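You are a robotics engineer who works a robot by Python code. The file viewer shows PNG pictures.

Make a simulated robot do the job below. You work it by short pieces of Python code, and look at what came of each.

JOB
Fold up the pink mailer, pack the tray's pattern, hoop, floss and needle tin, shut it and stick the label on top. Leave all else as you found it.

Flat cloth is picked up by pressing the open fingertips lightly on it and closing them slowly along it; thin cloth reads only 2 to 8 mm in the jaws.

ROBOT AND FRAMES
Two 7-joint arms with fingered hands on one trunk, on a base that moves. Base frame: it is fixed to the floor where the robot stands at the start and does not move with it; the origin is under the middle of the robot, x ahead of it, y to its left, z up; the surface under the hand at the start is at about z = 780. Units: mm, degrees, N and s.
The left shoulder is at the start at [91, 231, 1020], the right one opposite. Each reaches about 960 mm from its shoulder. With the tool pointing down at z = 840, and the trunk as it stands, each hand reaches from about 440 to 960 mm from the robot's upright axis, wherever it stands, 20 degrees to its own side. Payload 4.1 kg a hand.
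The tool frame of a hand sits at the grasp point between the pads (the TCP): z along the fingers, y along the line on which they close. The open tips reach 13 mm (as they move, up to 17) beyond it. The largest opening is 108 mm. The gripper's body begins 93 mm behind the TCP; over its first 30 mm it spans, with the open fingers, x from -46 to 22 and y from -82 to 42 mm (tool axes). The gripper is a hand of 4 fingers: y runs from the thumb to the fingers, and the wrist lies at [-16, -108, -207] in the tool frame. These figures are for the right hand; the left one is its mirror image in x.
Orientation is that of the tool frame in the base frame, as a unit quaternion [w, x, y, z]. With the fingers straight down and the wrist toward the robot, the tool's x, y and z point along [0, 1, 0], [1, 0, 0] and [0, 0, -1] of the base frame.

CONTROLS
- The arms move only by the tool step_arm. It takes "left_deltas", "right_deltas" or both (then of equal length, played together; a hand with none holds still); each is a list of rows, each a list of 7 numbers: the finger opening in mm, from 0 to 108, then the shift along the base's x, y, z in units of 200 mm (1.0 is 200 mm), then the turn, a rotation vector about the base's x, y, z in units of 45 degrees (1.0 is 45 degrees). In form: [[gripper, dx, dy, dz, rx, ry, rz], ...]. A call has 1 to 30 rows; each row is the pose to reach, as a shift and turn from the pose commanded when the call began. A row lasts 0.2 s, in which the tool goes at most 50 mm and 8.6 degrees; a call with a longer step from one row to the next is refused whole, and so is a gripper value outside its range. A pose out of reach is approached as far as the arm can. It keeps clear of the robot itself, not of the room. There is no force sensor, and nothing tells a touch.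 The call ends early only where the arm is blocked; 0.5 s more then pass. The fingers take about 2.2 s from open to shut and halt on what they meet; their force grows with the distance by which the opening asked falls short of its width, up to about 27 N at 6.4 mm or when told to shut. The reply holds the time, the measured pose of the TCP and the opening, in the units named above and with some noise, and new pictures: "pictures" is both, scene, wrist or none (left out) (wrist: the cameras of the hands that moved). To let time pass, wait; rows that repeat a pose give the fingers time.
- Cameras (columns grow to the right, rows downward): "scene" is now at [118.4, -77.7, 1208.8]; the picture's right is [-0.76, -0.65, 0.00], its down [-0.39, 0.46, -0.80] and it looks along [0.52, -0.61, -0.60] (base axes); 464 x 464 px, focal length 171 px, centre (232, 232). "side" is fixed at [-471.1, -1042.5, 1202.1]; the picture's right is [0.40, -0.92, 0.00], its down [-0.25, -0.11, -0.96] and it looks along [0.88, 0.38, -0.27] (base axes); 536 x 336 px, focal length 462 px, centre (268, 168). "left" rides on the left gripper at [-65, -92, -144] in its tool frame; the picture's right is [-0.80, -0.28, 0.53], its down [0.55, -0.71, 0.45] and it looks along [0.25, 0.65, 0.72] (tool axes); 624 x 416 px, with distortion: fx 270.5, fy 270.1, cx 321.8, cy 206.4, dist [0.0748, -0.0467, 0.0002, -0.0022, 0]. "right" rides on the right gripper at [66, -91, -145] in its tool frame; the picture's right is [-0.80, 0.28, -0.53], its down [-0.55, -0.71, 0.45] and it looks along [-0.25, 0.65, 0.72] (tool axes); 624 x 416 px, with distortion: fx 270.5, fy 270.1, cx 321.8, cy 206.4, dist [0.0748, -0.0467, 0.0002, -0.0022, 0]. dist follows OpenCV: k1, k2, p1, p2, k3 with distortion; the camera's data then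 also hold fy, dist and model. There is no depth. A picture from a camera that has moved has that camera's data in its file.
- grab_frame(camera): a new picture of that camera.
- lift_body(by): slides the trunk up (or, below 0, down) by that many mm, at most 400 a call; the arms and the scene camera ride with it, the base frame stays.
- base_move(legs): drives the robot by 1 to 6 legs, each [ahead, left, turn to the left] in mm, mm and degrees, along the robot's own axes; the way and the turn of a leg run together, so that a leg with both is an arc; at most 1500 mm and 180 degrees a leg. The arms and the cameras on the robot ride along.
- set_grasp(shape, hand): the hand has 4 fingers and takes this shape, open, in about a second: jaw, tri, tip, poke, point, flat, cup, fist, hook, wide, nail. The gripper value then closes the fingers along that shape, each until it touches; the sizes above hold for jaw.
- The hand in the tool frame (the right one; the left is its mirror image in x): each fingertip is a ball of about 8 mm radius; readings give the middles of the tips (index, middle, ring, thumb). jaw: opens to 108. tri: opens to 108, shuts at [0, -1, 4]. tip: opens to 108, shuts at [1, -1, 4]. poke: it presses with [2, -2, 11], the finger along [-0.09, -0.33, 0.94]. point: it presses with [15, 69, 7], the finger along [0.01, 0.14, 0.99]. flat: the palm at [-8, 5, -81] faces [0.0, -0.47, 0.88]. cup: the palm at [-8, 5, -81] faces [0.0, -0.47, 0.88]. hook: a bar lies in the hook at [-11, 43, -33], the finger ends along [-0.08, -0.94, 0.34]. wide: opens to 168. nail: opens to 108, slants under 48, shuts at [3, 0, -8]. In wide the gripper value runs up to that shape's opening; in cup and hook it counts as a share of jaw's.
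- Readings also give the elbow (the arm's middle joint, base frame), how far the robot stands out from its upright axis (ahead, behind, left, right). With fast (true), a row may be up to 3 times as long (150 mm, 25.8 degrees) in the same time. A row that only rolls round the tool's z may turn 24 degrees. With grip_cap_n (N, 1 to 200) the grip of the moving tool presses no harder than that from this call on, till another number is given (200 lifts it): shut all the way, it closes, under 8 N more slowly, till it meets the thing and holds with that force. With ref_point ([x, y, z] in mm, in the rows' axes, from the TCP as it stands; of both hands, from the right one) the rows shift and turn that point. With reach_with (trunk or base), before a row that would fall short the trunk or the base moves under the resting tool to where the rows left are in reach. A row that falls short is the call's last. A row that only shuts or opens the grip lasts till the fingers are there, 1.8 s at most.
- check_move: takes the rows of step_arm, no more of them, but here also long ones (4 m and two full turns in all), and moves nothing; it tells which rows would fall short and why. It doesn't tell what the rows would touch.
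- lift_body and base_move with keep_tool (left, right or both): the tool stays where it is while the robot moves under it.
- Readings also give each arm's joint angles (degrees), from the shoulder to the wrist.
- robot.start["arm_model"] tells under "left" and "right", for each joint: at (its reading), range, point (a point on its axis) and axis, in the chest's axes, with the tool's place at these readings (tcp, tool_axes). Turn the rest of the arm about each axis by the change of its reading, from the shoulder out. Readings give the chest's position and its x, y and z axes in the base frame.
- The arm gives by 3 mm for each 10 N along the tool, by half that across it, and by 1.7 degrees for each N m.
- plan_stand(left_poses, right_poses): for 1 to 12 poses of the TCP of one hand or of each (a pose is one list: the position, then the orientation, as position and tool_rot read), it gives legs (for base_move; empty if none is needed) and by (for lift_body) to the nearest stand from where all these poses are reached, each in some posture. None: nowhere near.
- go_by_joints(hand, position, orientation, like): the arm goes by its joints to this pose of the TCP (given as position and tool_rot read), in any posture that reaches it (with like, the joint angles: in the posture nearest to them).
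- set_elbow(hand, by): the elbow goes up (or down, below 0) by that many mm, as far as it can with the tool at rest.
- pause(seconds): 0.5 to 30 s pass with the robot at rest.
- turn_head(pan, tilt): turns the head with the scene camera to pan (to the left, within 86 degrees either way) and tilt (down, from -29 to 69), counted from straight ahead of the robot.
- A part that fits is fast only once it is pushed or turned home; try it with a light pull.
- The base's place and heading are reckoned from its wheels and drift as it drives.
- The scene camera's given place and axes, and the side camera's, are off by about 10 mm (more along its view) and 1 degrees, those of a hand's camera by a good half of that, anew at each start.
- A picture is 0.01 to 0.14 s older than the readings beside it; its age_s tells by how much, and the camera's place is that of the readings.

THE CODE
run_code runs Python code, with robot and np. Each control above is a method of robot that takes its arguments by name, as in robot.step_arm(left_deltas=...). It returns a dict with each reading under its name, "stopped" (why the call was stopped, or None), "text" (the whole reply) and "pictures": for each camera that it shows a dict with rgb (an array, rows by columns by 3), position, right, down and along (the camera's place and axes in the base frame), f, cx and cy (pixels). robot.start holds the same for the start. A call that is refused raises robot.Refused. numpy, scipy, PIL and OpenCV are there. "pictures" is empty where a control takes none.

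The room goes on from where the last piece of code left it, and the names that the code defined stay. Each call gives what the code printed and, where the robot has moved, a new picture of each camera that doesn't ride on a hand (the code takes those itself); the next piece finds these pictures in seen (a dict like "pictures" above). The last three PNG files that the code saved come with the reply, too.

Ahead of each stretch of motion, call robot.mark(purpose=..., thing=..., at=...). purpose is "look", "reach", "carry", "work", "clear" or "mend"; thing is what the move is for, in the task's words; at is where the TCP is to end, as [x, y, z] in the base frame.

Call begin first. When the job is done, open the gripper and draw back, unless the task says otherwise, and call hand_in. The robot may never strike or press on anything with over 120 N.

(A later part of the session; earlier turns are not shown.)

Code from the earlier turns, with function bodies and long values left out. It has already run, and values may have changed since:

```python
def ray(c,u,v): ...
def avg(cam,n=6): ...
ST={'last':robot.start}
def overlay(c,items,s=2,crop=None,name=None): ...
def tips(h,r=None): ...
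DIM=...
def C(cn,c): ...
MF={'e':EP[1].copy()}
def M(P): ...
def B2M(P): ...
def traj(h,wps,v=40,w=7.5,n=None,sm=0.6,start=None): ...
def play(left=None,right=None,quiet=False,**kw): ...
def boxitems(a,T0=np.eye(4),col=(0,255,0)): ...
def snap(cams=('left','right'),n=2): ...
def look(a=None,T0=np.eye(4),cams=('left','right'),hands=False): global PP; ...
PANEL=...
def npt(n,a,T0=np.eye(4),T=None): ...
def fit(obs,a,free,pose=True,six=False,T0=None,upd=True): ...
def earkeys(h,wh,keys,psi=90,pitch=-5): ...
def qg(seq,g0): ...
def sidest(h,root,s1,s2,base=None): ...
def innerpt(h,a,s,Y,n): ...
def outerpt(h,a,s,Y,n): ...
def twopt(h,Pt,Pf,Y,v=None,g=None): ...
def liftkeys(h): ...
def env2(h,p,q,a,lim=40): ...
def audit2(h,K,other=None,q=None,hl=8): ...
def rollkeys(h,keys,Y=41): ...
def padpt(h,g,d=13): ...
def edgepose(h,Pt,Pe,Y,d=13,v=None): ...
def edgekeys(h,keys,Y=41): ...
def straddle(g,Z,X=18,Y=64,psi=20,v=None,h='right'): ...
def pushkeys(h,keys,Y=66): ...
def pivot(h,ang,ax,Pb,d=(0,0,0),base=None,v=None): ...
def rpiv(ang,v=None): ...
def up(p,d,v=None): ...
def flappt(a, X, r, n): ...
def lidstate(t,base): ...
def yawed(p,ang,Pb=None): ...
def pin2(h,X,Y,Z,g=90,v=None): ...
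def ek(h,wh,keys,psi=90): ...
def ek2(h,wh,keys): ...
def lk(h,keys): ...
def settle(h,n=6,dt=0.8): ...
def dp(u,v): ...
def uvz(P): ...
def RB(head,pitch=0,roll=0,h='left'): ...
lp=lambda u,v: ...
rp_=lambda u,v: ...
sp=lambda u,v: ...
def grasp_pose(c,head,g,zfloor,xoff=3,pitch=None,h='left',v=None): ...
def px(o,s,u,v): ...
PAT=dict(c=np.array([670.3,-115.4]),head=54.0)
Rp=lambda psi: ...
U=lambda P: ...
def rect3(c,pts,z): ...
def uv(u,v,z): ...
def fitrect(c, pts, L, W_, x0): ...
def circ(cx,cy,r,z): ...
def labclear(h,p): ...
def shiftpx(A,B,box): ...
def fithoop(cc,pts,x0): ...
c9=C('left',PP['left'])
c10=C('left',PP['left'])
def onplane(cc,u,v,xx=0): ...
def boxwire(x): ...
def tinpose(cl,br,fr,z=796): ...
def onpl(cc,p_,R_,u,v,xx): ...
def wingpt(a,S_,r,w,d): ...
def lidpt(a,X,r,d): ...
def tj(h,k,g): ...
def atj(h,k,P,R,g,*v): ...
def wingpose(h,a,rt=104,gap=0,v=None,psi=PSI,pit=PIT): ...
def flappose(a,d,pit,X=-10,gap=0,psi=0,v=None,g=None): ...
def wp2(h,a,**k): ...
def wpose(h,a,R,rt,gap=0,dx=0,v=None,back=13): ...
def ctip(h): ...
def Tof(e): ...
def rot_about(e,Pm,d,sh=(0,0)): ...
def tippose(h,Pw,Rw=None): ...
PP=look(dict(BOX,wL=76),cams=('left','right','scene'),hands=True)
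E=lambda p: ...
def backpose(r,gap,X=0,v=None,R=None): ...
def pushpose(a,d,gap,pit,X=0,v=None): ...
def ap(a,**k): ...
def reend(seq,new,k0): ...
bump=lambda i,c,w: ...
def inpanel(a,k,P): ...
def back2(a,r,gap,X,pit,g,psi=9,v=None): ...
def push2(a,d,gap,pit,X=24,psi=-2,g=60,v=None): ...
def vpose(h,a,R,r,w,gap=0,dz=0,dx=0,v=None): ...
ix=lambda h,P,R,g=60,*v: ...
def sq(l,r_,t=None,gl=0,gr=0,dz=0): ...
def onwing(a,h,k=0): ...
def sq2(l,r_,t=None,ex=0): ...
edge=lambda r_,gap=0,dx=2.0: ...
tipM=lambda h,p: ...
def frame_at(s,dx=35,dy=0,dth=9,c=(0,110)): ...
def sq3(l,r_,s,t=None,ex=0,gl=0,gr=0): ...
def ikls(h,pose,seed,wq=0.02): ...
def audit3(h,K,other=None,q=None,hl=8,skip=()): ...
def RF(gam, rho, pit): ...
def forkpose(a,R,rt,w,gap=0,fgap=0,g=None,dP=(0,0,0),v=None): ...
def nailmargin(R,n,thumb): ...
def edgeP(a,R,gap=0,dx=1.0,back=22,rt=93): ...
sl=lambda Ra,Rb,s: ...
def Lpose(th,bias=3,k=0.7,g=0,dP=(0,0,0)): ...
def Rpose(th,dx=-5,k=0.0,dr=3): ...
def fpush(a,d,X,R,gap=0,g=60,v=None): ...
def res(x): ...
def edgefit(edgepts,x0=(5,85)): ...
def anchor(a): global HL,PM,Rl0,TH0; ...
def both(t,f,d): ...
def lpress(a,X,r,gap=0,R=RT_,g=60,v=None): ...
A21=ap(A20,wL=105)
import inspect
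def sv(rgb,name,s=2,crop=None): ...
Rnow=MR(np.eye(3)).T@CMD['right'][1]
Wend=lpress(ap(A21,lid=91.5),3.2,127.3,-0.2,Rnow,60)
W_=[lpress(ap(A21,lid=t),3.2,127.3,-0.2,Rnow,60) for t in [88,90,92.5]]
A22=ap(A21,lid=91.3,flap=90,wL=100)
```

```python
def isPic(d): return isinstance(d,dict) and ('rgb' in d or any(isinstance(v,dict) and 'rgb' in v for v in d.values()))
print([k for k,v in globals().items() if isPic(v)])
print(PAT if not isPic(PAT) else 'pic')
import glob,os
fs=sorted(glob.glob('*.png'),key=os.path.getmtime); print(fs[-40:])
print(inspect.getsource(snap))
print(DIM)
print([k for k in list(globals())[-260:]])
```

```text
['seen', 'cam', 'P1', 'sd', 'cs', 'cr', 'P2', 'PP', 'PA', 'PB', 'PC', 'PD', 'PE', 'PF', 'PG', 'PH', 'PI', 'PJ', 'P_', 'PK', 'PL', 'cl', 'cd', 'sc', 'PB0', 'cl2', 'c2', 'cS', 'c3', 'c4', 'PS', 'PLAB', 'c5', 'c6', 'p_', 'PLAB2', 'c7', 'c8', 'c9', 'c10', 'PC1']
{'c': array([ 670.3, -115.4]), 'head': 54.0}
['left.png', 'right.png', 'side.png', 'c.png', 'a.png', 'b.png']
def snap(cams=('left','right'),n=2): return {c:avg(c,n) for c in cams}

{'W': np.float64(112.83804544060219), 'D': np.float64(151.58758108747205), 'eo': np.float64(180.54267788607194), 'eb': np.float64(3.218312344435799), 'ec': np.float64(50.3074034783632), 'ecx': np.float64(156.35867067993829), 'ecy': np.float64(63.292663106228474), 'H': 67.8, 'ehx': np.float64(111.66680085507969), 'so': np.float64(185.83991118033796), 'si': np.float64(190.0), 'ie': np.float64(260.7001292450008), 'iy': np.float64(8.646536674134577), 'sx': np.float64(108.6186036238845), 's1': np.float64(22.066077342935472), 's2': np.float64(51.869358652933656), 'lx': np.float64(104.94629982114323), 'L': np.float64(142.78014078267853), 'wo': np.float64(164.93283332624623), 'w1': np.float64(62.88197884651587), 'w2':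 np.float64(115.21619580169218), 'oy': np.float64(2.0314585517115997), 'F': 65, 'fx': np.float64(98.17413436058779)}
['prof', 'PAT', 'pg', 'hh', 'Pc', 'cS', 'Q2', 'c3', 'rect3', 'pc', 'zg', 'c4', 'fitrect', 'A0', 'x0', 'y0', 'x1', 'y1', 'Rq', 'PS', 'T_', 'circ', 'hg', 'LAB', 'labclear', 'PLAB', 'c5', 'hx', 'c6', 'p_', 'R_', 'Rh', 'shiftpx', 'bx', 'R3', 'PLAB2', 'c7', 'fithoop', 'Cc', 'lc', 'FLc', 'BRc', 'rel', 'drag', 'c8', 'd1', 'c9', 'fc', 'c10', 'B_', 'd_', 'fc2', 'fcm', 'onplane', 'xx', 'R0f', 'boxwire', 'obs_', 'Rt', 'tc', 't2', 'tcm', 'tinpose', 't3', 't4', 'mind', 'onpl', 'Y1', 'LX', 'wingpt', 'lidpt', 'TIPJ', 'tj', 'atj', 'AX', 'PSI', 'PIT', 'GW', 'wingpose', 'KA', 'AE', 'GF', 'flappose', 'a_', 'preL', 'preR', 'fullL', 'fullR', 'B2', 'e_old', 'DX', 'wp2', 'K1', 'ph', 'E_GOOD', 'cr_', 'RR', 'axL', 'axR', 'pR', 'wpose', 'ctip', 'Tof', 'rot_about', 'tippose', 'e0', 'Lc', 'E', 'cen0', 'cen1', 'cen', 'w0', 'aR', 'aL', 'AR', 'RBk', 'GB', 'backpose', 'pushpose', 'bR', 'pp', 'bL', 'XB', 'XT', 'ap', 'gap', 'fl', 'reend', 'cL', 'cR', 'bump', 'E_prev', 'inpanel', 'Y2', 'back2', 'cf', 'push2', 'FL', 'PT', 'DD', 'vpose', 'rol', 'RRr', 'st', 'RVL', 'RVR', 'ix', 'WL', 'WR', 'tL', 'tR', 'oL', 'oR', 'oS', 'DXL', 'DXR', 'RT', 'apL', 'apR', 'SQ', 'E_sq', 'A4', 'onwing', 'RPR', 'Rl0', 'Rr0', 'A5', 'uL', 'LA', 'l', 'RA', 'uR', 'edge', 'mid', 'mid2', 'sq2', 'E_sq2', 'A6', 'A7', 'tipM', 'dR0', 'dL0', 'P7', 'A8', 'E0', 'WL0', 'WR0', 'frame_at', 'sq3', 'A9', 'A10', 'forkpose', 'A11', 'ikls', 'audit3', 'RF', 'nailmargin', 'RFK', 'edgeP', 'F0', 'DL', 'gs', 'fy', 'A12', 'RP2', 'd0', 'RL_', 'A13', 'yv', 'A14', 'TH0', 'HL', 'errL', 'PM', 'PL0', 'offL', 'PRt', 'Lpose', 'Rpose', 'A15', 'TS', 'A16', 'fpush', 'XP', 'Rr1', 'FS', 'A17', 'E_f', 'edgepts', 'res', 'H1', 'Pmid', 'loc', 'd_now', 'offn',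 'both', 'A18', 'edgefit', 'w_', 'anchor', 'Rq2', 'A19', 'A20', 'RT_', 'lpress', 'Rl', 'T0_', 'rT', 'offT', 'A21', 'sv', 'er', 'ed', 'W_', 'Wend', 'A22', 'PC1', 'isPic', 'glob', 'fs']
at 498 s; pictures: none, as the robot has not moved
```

```python
for k in ['fcm','tcm','t2','t3','t4','tc','fc','fc2','Cc','lc','FLc','BRc','hg','hx','bx','pc','zg','pg','circ']:
    v=globals()[k]; print(k, v if not callable(v) else 'func')
for k in ['c8','c9','c10']: print(k,globals()[k]['position'],globals()[k]['along'])
sv(c10['rgb'],'a.png',2); sv(c9['rgb'],'b.png',2)
```

```text
fcm [572.5 -38.6 791.6]
tcm [ 527.9 -143.3]
t2 [ 527.9 -144.2  796. ]
t3 [ 552.  -144.6  796. ]
t4 [ 549.4 -142.8  796. ]
tc [ 527.9 -141.4]
fc [570.  -37.1 791.6]
fc2 [575.1 -40.1 791.6]
Cc [[628.1 100.  799. ]
 [627.4 108.6 799.1]
 [625.2 117.  799.2]
 [621.5 124.8 799.4]
 [616.6 131.9 799.6]
 [610.5 138.  799.9]
 [603.4 142.9 800.2]
 [595.6 146.5 800.6]
 [587.3 148.8 800.9]
 [578.7 149.5 801.3]
 [570.1 148.8 801.6]
 [561.8 146.5 801.9]
 [553.9 142.9 802.2]
 [546.9 137.9 802.5]
 [540.8 131.8 802.7]
 [535.8 124.8 802.8]
 [532.2 116.9 802.9]
 [530.  108.6 803. ]
 [529.2 100.  802.9]
 [530.   91.4 802.9]
 [532.2  83.1 802.7]
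 [535.8  75.3 802.5]
 [540.8  68.2 802.3]
 [546.9  62.1 802. ]
 [553.9  57.2 801.7]
 [561.8  53.5 801.4]
 [570.1  51.3 801. ]
 [578.7  50.5 800.7]
 [587.3  51.3 800.3]
 [595.6  53.5 800. ]
 [603.4  57.2 799.7]
 [610.5  62.1 799.5]
 [616.6  68.2 799.2]
 [621.5  75.3 799.1]
 [625.2  83.1 799. ]
 [627.4  91.4 799. ]
 [628.1 100.  799. ]]
lc [77, 73, 67, 60, 53, 48, 47, 69, 102, 136]
FLc (array([557.2,  27.9, 789.9]), [array([-0.1, -0.1]), array([-0.7,  1. ]), array([ 1.5, -1.6])])
BRc (array([554.9, -79.4, 788.5]), [array([-0.2,  0. ]), array([ 0.3, -0.1])])
hg 95
hx [617.1  95.7  49.3]
bx {'clasp': (362, 196, 400, 240), 'ring': (325, 192, 362, 215), 'hand': (160, 170, 220, 270)}
pc [ 651.  -143.5  792. ]
zg 796.7
pg [ 549.3 -143.2  785.6]
circ func
c8 [443.9 -50.4 948. ] [ 0.7 -0.  -0.7]
c9 [469.2 -69.6 950.7] [ 0.7 -0.  -0.7]
c10 [459.7 -58.8 962.6] [ 0.7 -0.  -0.7]
at 498 s; pictures: a.png, b.png
```

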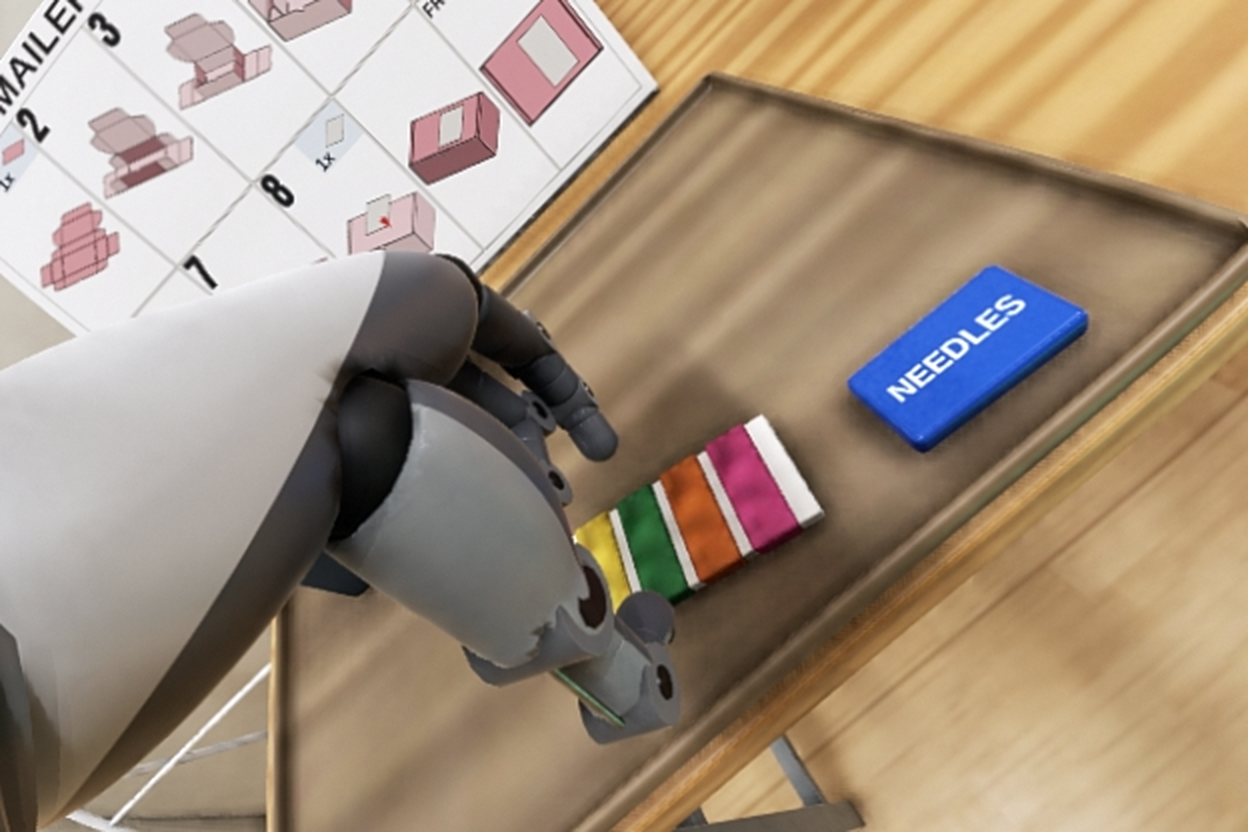

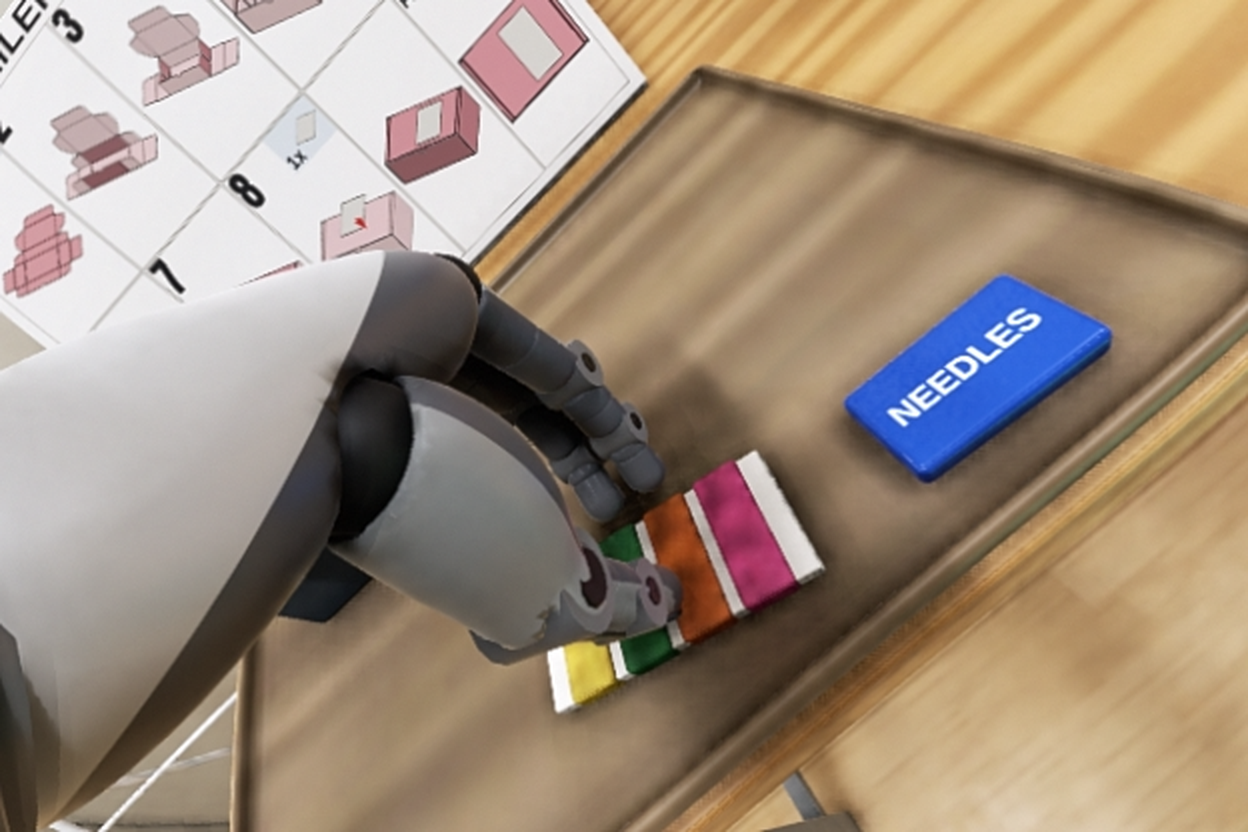

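```python
W_=[lpress(ap(A21,lid=t),3.2,127.3,-0.2,Rnow,60) for t in [94.5]]
robot.mark(purpose='work',thing='lid of the pink mailer (press shut)',at=W_[-1][0].round().tolist())
play(right=traj('right',W_,v=3))
print([B2M(t).round(1) for t in tips('right')])
look(A22,cams=())
PC2=PP
sv(PP['left']['rgb'],'a.png',4,(300,190,624,416))
sv(PP['right']['rgb'],'b.png',3.6,(130,130,480,416))
```

```text
left M [-133.6   50.8  131.9] err [-1.3 -0.3 -1.7] rot 0.5 gap 39.3 q [50, 52, -78, 69, 33, 45, 50] elb [-294. -416.  298.]
right M [ 3.7 -8.2 57.5] err [ 1.8 -0.6  7.8] rot 1.1 gap 64.4 q [42, 12, -80, 81, -43, -79, 103] elb [ 414. -209.  157.]
[array([-13.5,  18.2,  84.6]), array([ 3.6, 24.9, 83.7]), array([21.4, 26.1, 85.8]), array([ 14.4, -30.8,  27.5])]
at 499 s; pictures: scene, side, a.png, b.png
```

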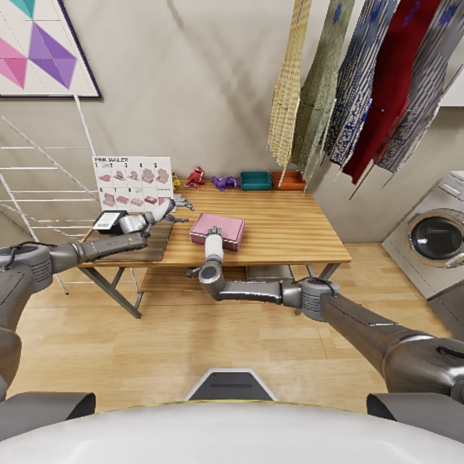

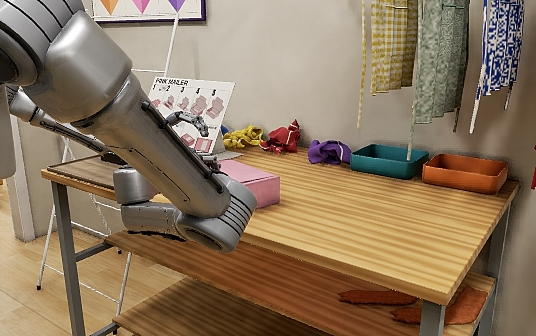

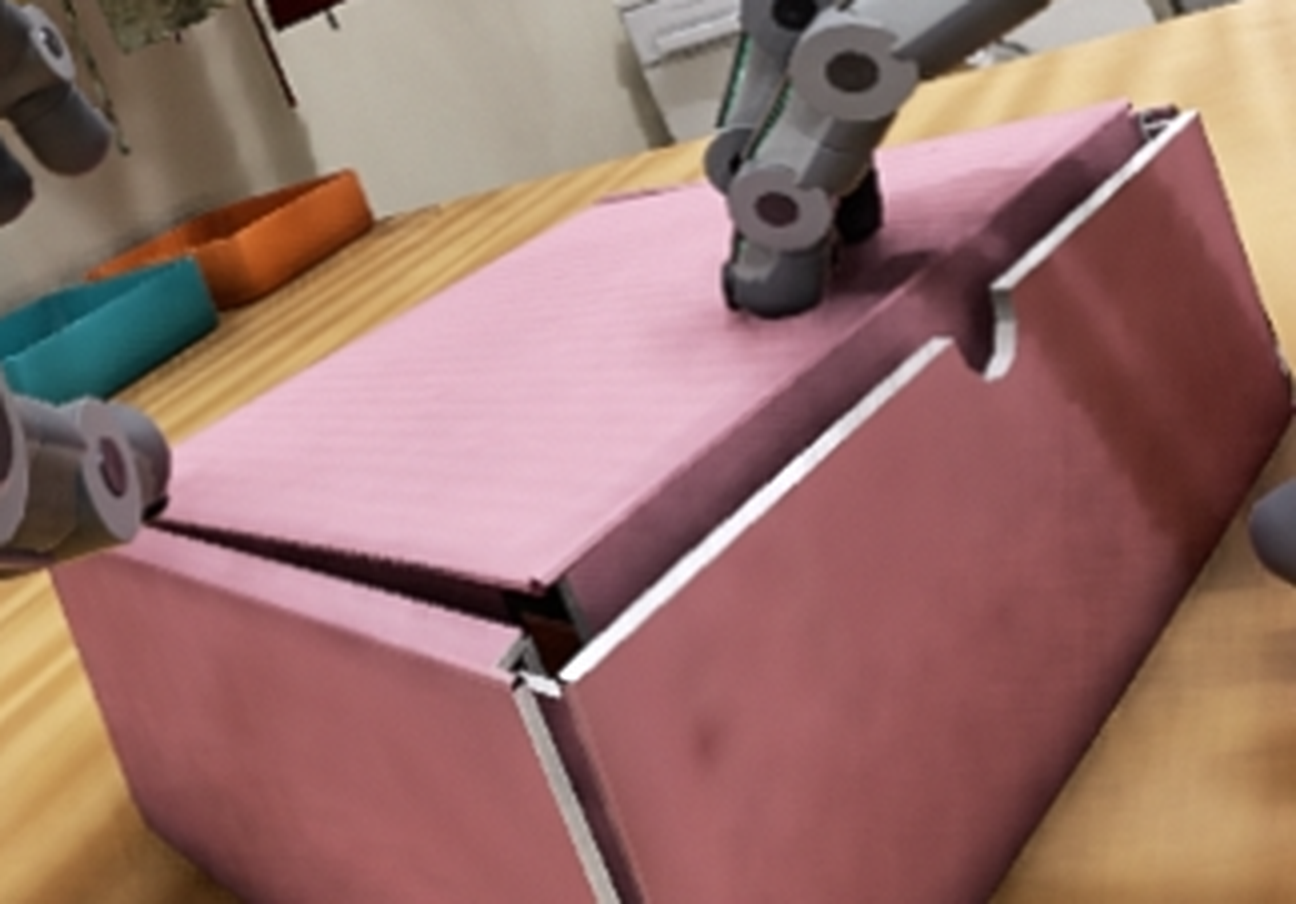

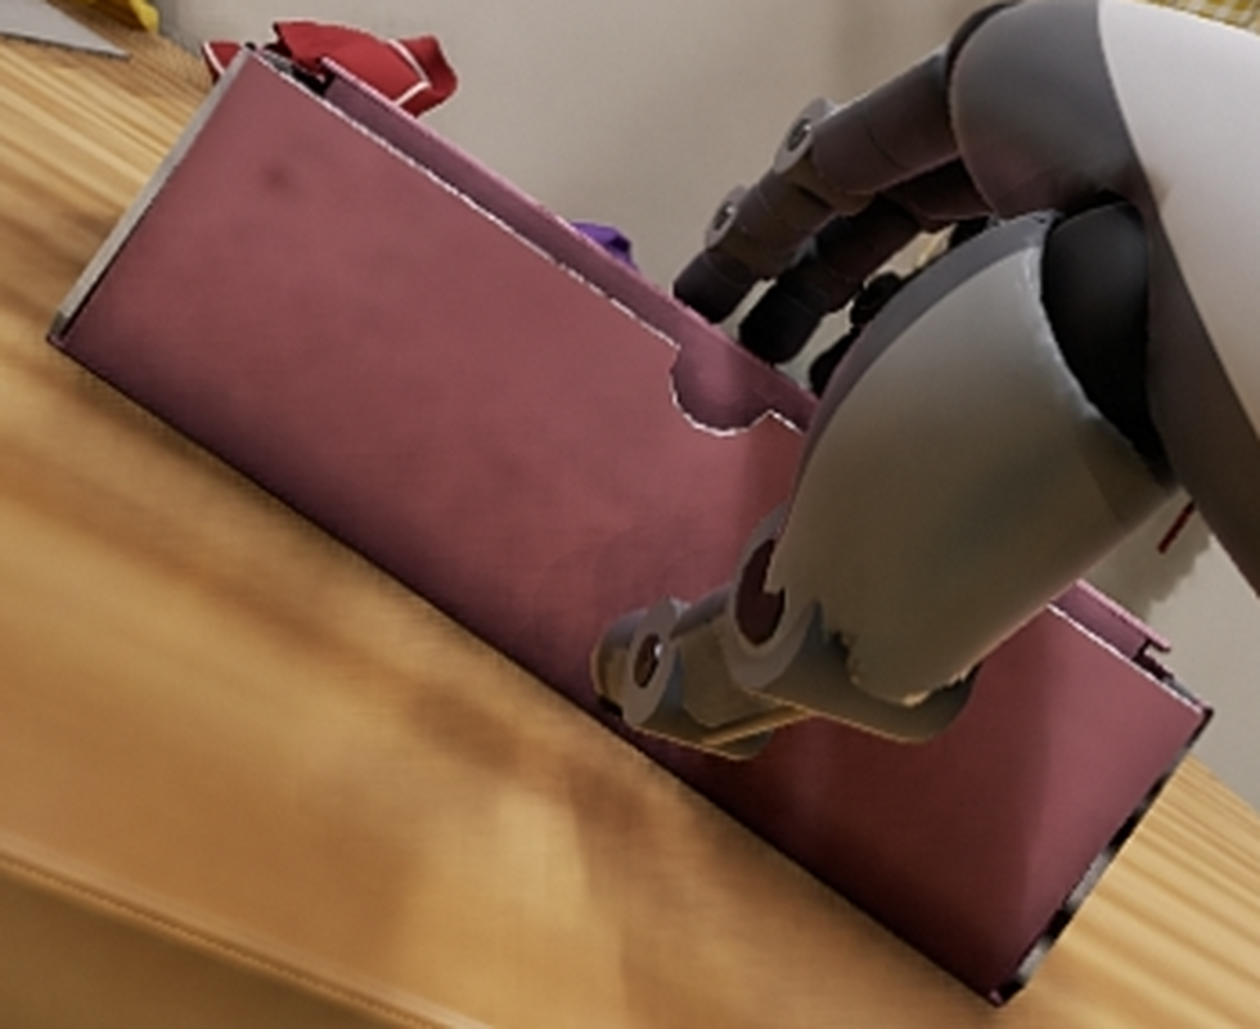

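```python
PQ={c:avg(c,6) for c in ['left','right']}
def enh(rgb,name,s,crop,gam=0.6):
    a=(np.clip(np.array(rgb,float)/255,0,1)**gam*255)
    sv(a,name,s,crop)
enh(PQ['left']['rgb'],'a.png',12,(400,310,490,385))
enh(PQ['left']['rgb'],'b.png',12,(535,200,624,295))
enh(PQ['right']['rgb'],'c.png',12,(185,130,265,200))
print(B2M(C('left',PQ['left'])['position']),B2M(C('right',PQ['right'])['position']))
print(PANEL)
```

```text
[-200.8 -115.   152.8] [  -9.8 -195.2   87.8]
{'F': 'floor', 'B': 'floor', 's1': 'floor', 's2': 'floor', 's3': 'floor', 's4': 'floor', 'eF1': 'eF', 'eF2': 'eF', 'eF3': 'eF', 'eF4': 'f', 'eB1': 'eB', 'eB2': 'eB', 'eB3': 'eB', 'eB4': 'b', 'oF': 's', 'oB': 's', 'iF': 's2', 'iB': 's2', 'w0': 'lid', 'w1': 'w', 'w2': 'w', 'w3': 'lid', 'f0': 'lid', 'n': 'f', 'f1': 'flap'}
at 499 s; pictures: a.png, b.png, c.png
```

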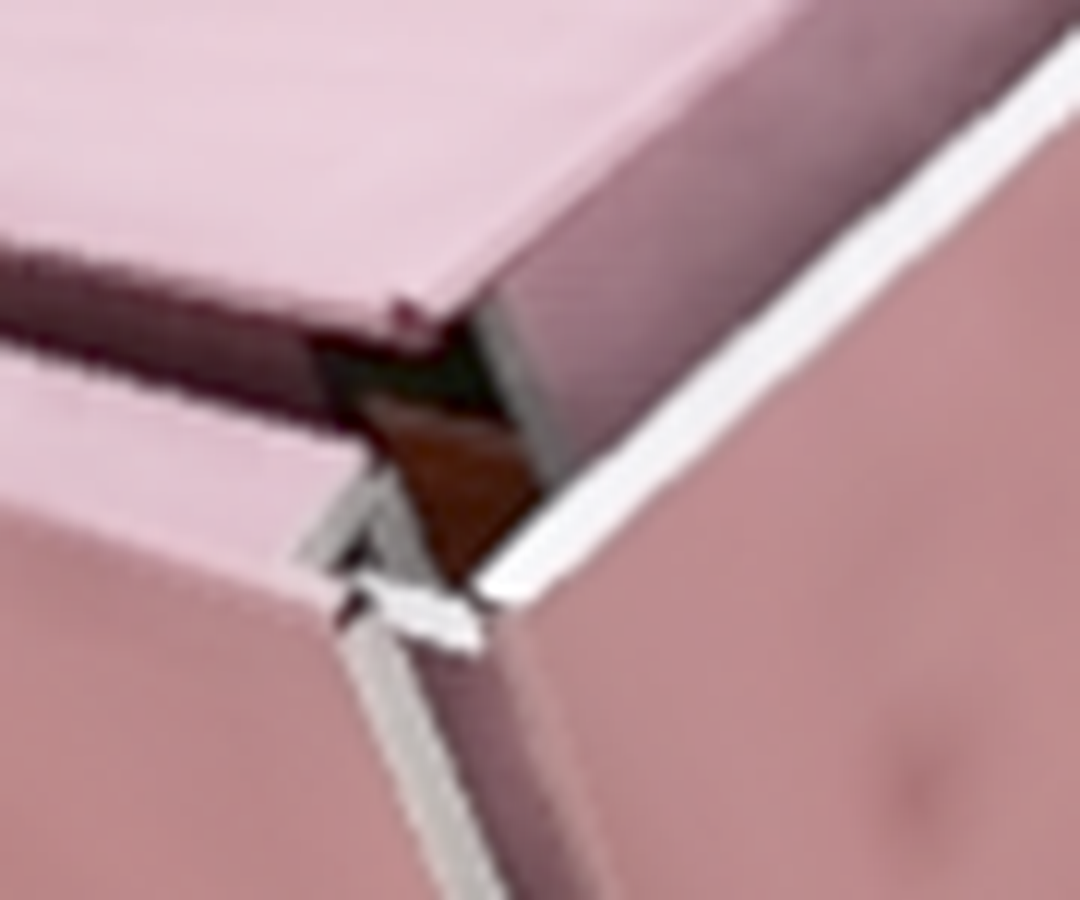

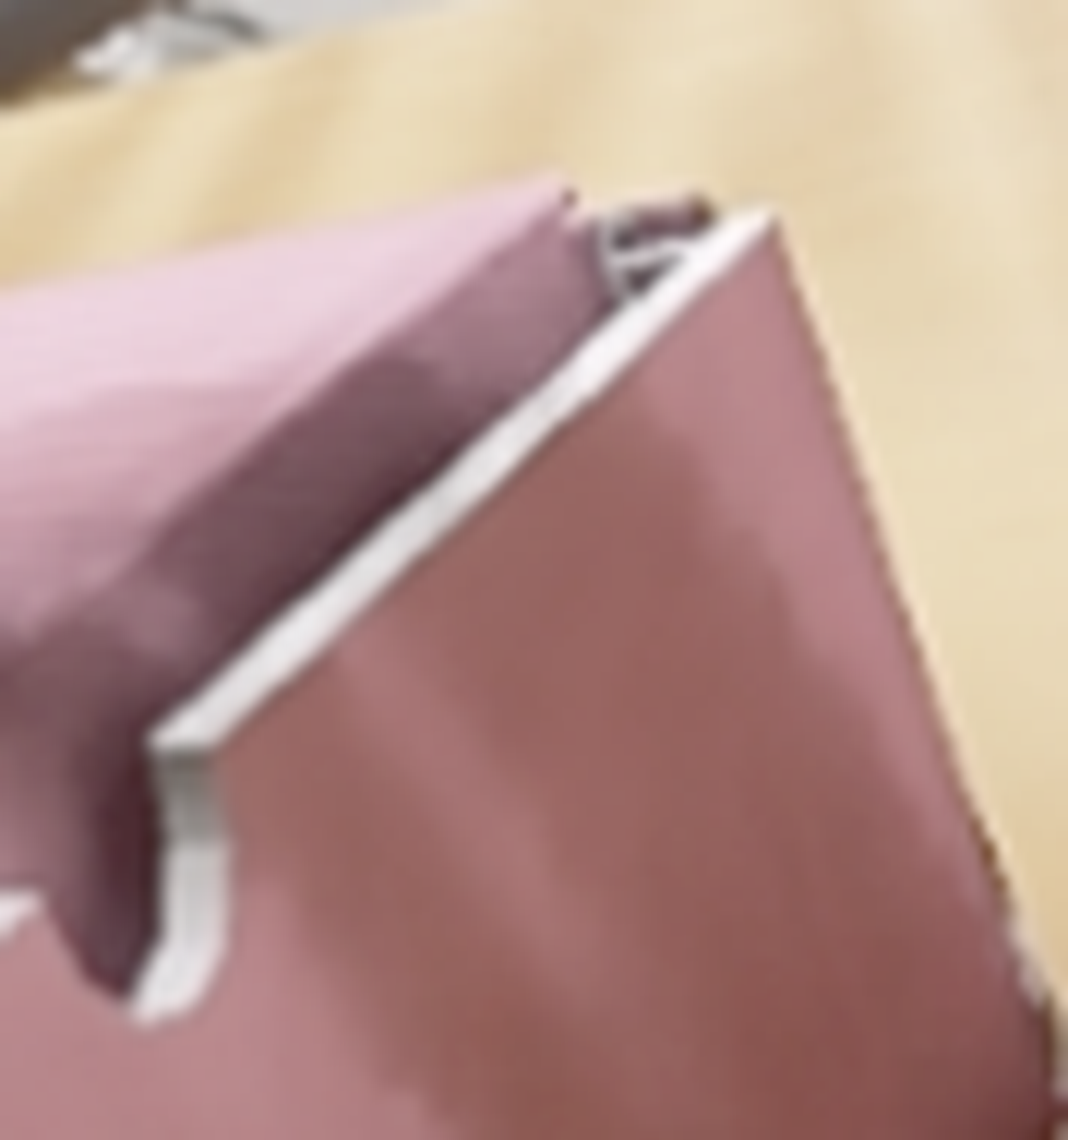

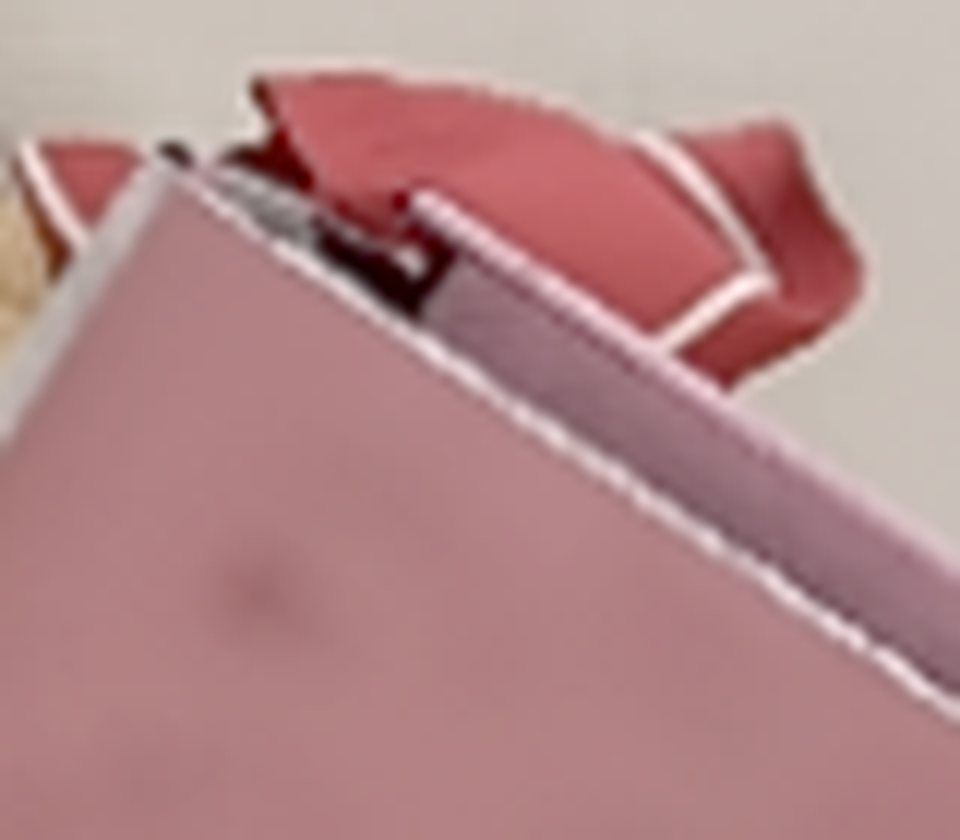

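```python
enh(PQ['right']['rgb'],'a.png',12,(400,280,480,360))
A23=ap(A21,lid=88.5,flap=90,wL=100)
obs=[('left',PQ['left'],{'LeF4-':(520,605),'Lf0-':(495,290)},(400,310),12),
     ('left',PQ['left'],{'ReF4-':(775,218),'Rn-':(210,748)},(535,200),12),
     ('right',PQ['right'],{'LeF4-':(175,175),'Lf0-':(455,245)},(185,130),12),
     ('right',PQ['right'],{'ReF4-':(1208,712),'Rf0-':(1150,640),'Ln-':(678,348),'Rn-':(770,412)},(130,130),3.6)]
fit(obs,A23,['lid','f'],upd=False)
cl_,cr_=C('left',PQ['left']),C('right',PQ['right'])
def onY(c,o,s,uv,Y,ax=1):
    p=B2M(c['position']); d=B2M(c['position']+ray(c,o[0]+uv[0]/s,o[1]+uv[1]/s))-p; return (p+d*(Y-p[ax])/d[ax]).round(1)
print('wall L',onY(cl_,(400,310),12,(520,605),-111.7,0),onY(cr_,(185,130),12,(175,175),-1.5))
print('lid FL',onY(cl_,(400,310),12,(415,320),-104.5,0),onY(cr_,(185,130),12,(418,195),6))
print('flap top',onY(cl_,(400,310),12,(495,290),-98.2,0),'flap low',onY(cl_,(400,310),12,(575,470),-98.2,0))
print('wing front edge',onY(cl_,(400,310),12,(310,345),-104.5,0),onY(cl_,(400,310),12,(335,415),-104,0))
print('side wall top inner',onY(cl_,(400,310),12,(385,455),-105.5,0),'outer',onY(cl_,(400,310),12,(335,620),-114.5,0))
items=boxitems(A23); overlay(cl_,items,4,(300,190,624,416),'b.png')
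```

```text
pose [ 498.9 -445.1  -29.1] shift in M [ 0.  -5.3] dth 1.0 {'lid': np.float64(89.2), 'f': np.float64(91.1)} 
 rms 1.92 [(('left', 'LeF4-'), [-0.3, 2.9]), (('left', 'Lf0-'), [2.9, -1.6]), (('right', 'LeF4-'), [0.0, 2.7]), (('right', 'ReF4-'), [-3.2, 3.1])]
wall L [-111.7   -5.3   72.9] [-114.2   -1.5   72.5]
lid FL [-104.5    2.7   79.2] [-105.3    6.    79.5]
flap top [-98.2   4.5  76.9] flap low [-98.2   4.2  68.8]
wing front edge [-104.5   10.1   76.5] [-104.    11.    72.8]
side wall top inner [-105.5    6.9   72.8] outer [-114.5    2.6   71.7]
at 499 s; pictures: a.png, b.png
```

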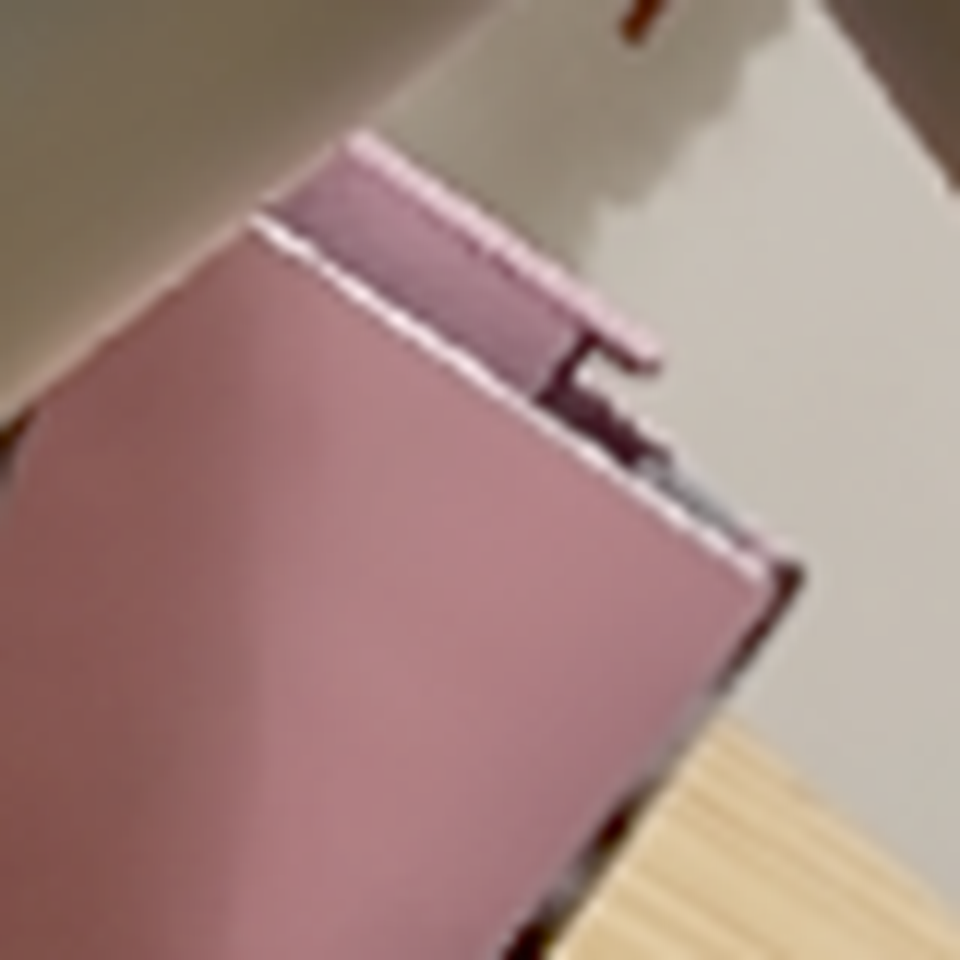

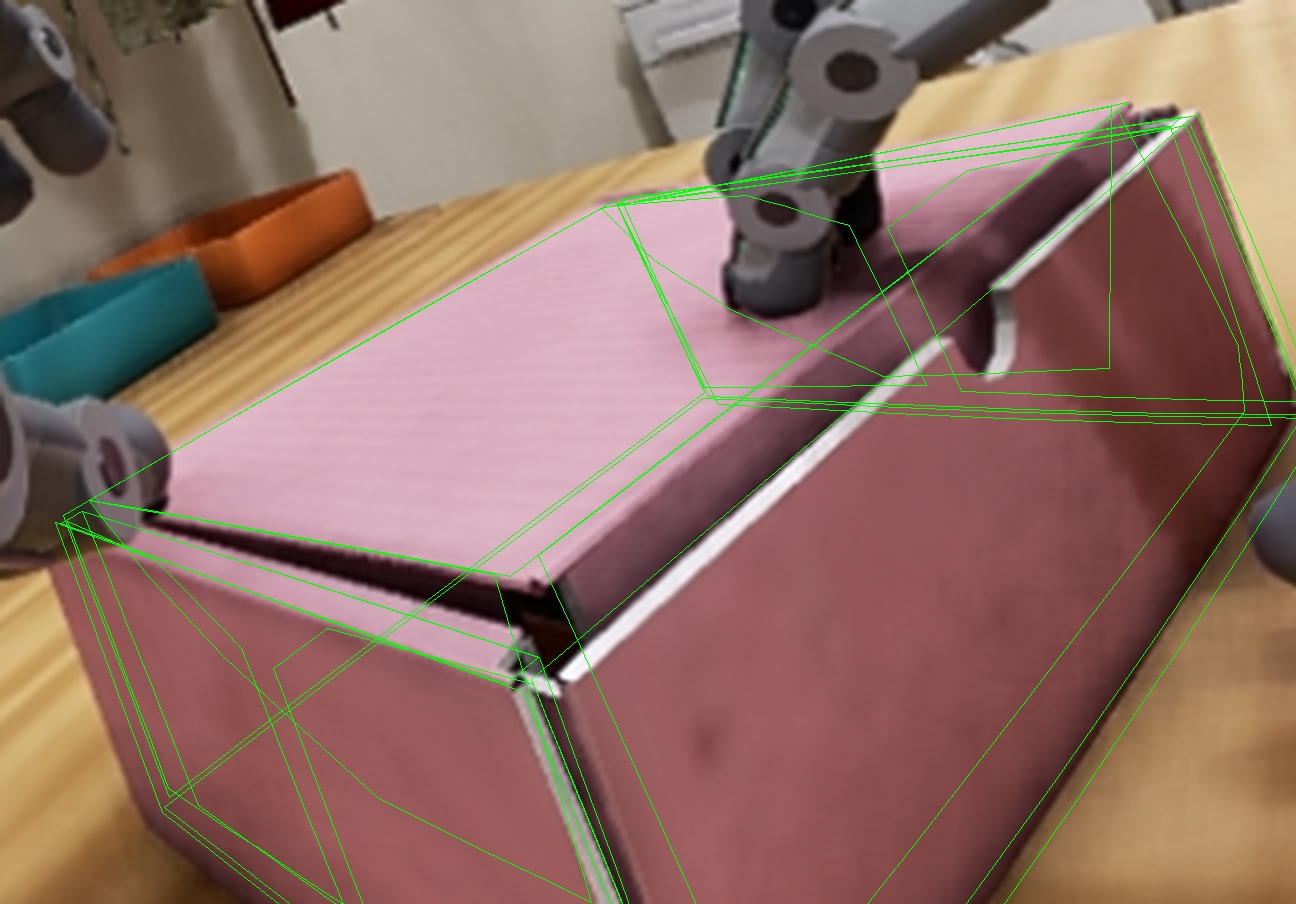

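```python
W_=[lpress(ap(A21,lid=t),3.2,127.3,-0.2,Rnow,60) for t in [89,84,80]]
robot.mark(purpose='clear',thing='lid of the pink mailer',at=W_[-1][0].round().tolist())
play(right=traj('right',W_,v=8))
print([B2M(t).round(1) for t in tips('right')])
look(A22,cams=())
PC3=PP
sv(PP['left']['rgb'],'a.png',4,(300,190,624,416))
sv(PP['right']['rgb'],'b.png',3.6,(130,130,480,416))
```

```text
left M [-132.8   51.6  132.8] err [-0.5  0.5 -0.8] rot 0.5 gap 39.3 q [50, 52, -78, 69, 33, 45, 50] elb [-294. -418.  299.]
right M [ 2.4 -3.5 82.4] err [ 0.5 -0.7  0.8] rot 0.3 gap 59.5 q [44, 13, -79, 86, -39, -80, 98] elb [ 418. -201.  163.]
[array([-15.2,  22.1, 106.8]), array([  4.4,  26.5, 105.6]), array([ 20.4,  29.7, 109.3]), array([ 13.2, -25.2,  53. ])]
at 501 s; pictures: scene, side, a.png, b.png
```

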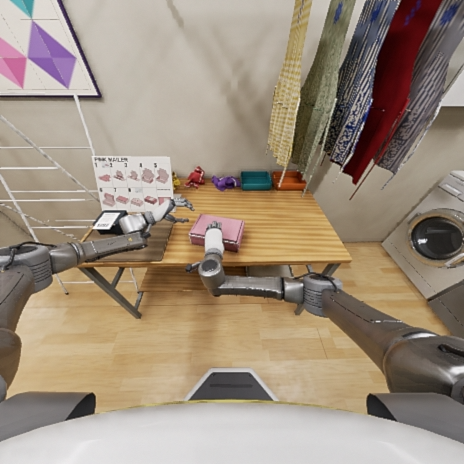

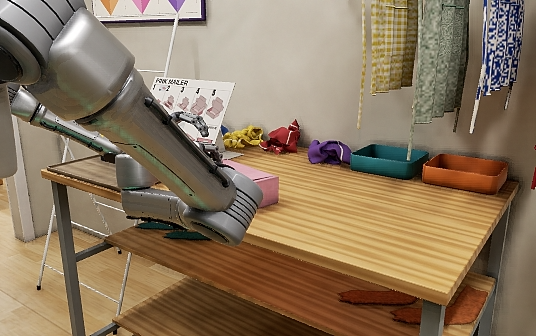

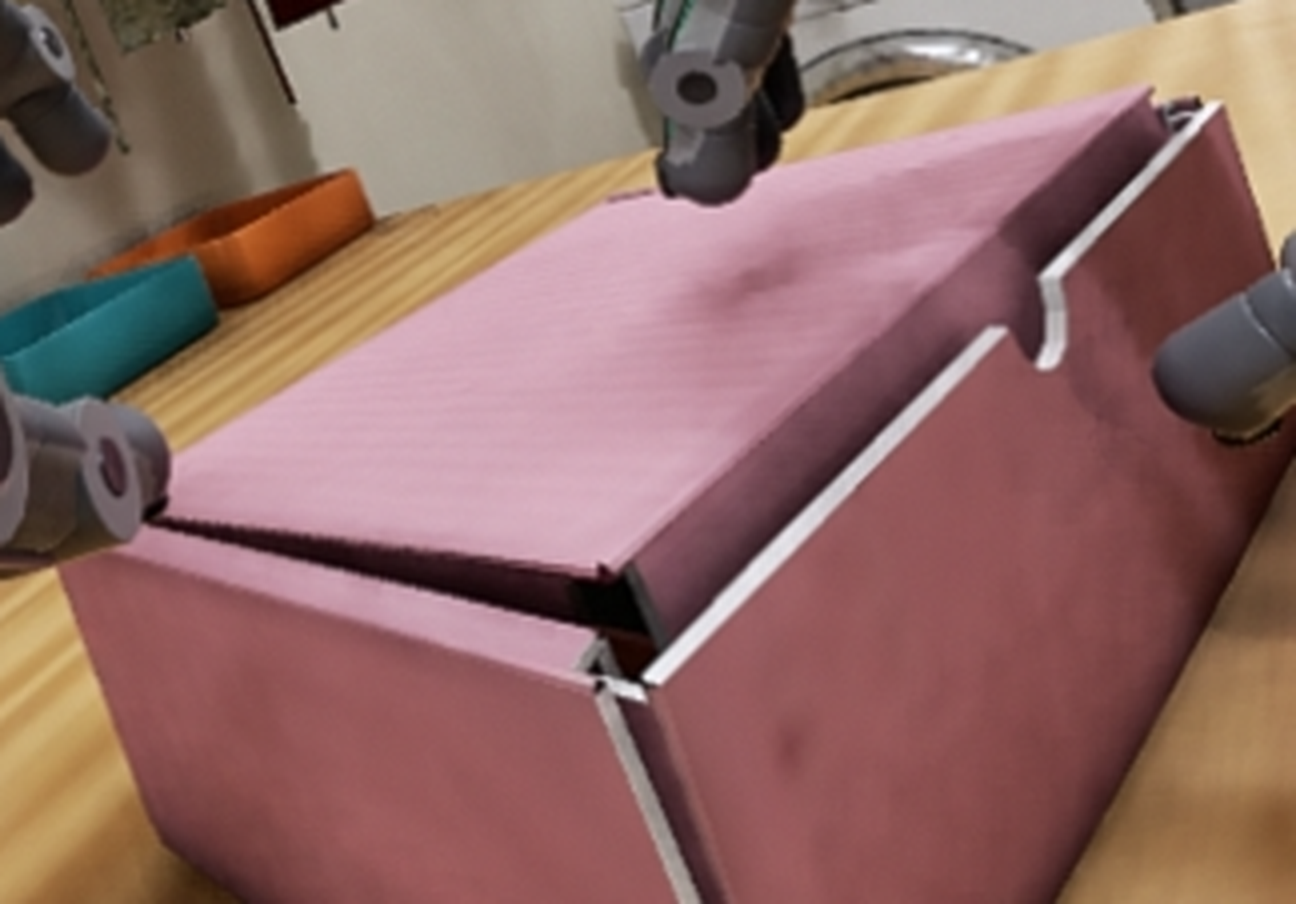

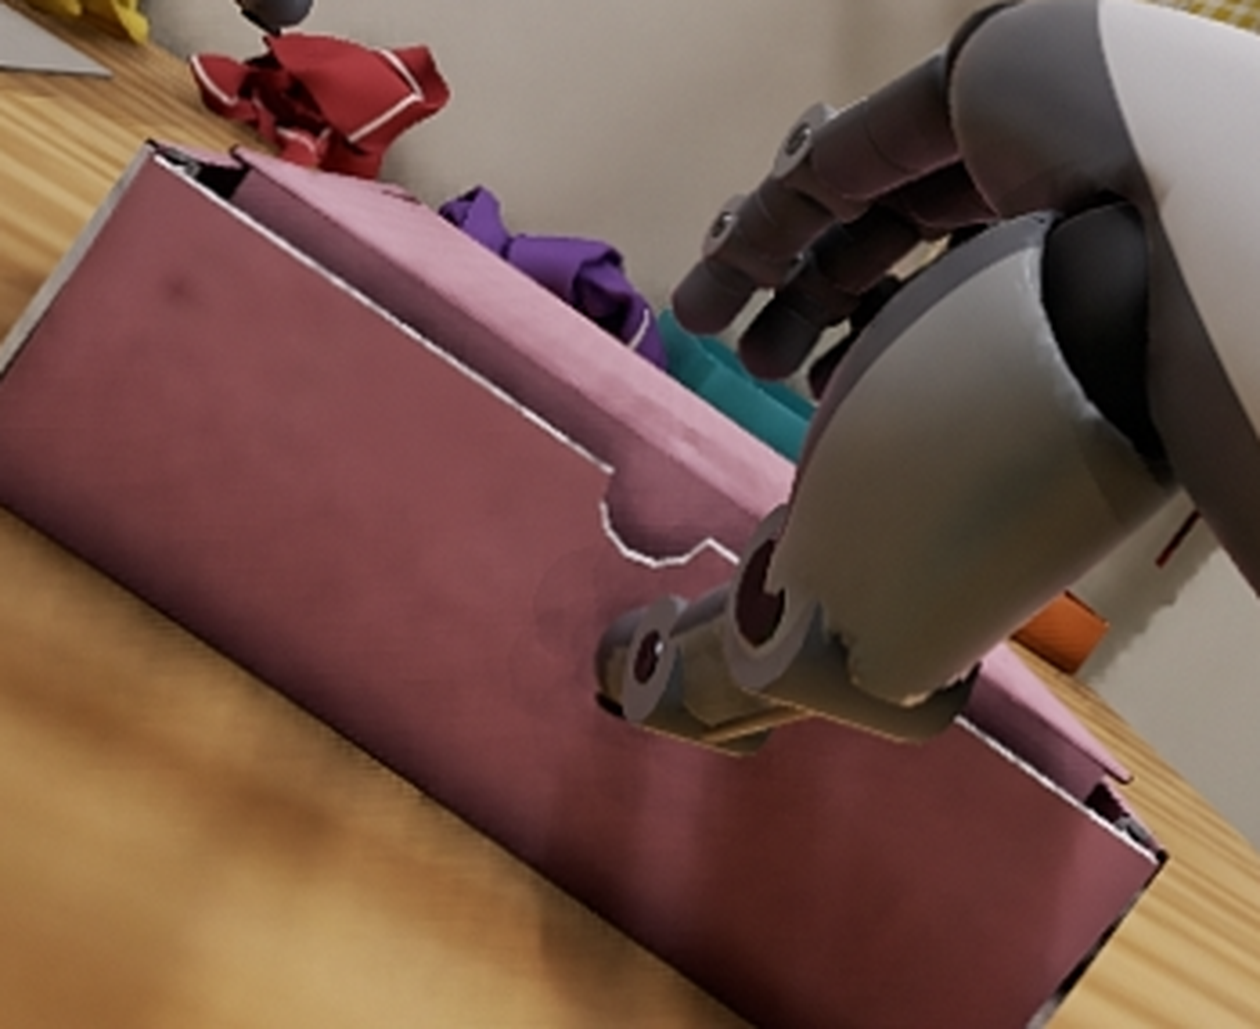

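```python
PQ2={c:avg(c,4) for c in ['left','right']}
A23=ap(A21,lid=86,b=90.5,f=87.5,flap=90,wL=100)
obs=[('left',PQ2['left'],{'LeF4-':(660,690),'Lf0-':(634,562),'ReF4-':(1224,105),'Rn-':(1060,280),'Ln-':(1004,330),'LoF-':(596,690),'LB-':(162,838)},(300,190),4),
     ('right',PQ2['right'],{'LeF4-':(156,156),'Lf0-':(250,170),'ReF4-':(1157,862),'Rf0-':(1104,780),'Ln-':(612,472),'Rn-':(708,545)},(130,130),3.6)]
E_before=MF['e'].copy()
fit(obs,A23,['lid','f','b'],upd=True)
cl_,cr_=C('left',PQ2['left']),C('right',PQ2['right'])
overlay(cl_,boxitems(A23),4,(300,190,624,416),'a.png'); overlay(cr_,boxitems(A23),2.6,(100,130,520,416),'b.png')
print('lid FL',onY(cl_,(300,190),4,(607,570),-104.5,0),'wall',onY(cl_,(300,190),4,(660,690),-111.7,0),'side',onY(cl_,(300,190),4,(603,638),-105.5,0),'lid rear',onY(cl_,(300,190),4,(150,515),-104.5,0))
print(A23, uvz(M([114,0,0])),uvz(M([-114,0,0])))
```

```text
pose [ 498.  -447.2  -27.4] shift in M [ 2.3 -5. ] dth 2.7 {'lid': np.float64(85.1), 'f': np.float64(86.1), 'b': np.float64(92.3)} 
 rms 1.85 [(('left', 'LeF4-'), [-0.6, 4.1]), (('left', 'Rn-'), [-0.8, 2.6]), (('left', 'Ln-'), [0.2, 3.6]), (('right', 'Lf0-'), [3.9, 0.6]), (('right', 'ReF4-'), [0.2, 2.7]), (('right', 'Rf0-'), [0.6, -2.7])]
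lid FL [-104.5    2.9   82. ] wall [-111.7   -4.6   73.2] side [-105.5    7.    73.3] lid rear [-104.5  118.5   75.4]
{'f': 86.05667734813468, 'b': 92.27723618346577, 'lid': 85.11198100433484, 'flap': 90, 'wL': 100, 'wR': 90, 'eFL': 90, 'eFR': 90, 'eBL': 90, 'eBR': 90, 'sL': 90, 's1L': 90, 's2L': 90, 'sR': 90, 's1R': 90, 's2R': 90} [ 549.7 -443.7  780.4] [ 610.3 -223.9  780.4]
at 501 s; pictures: a.png, b.png
```

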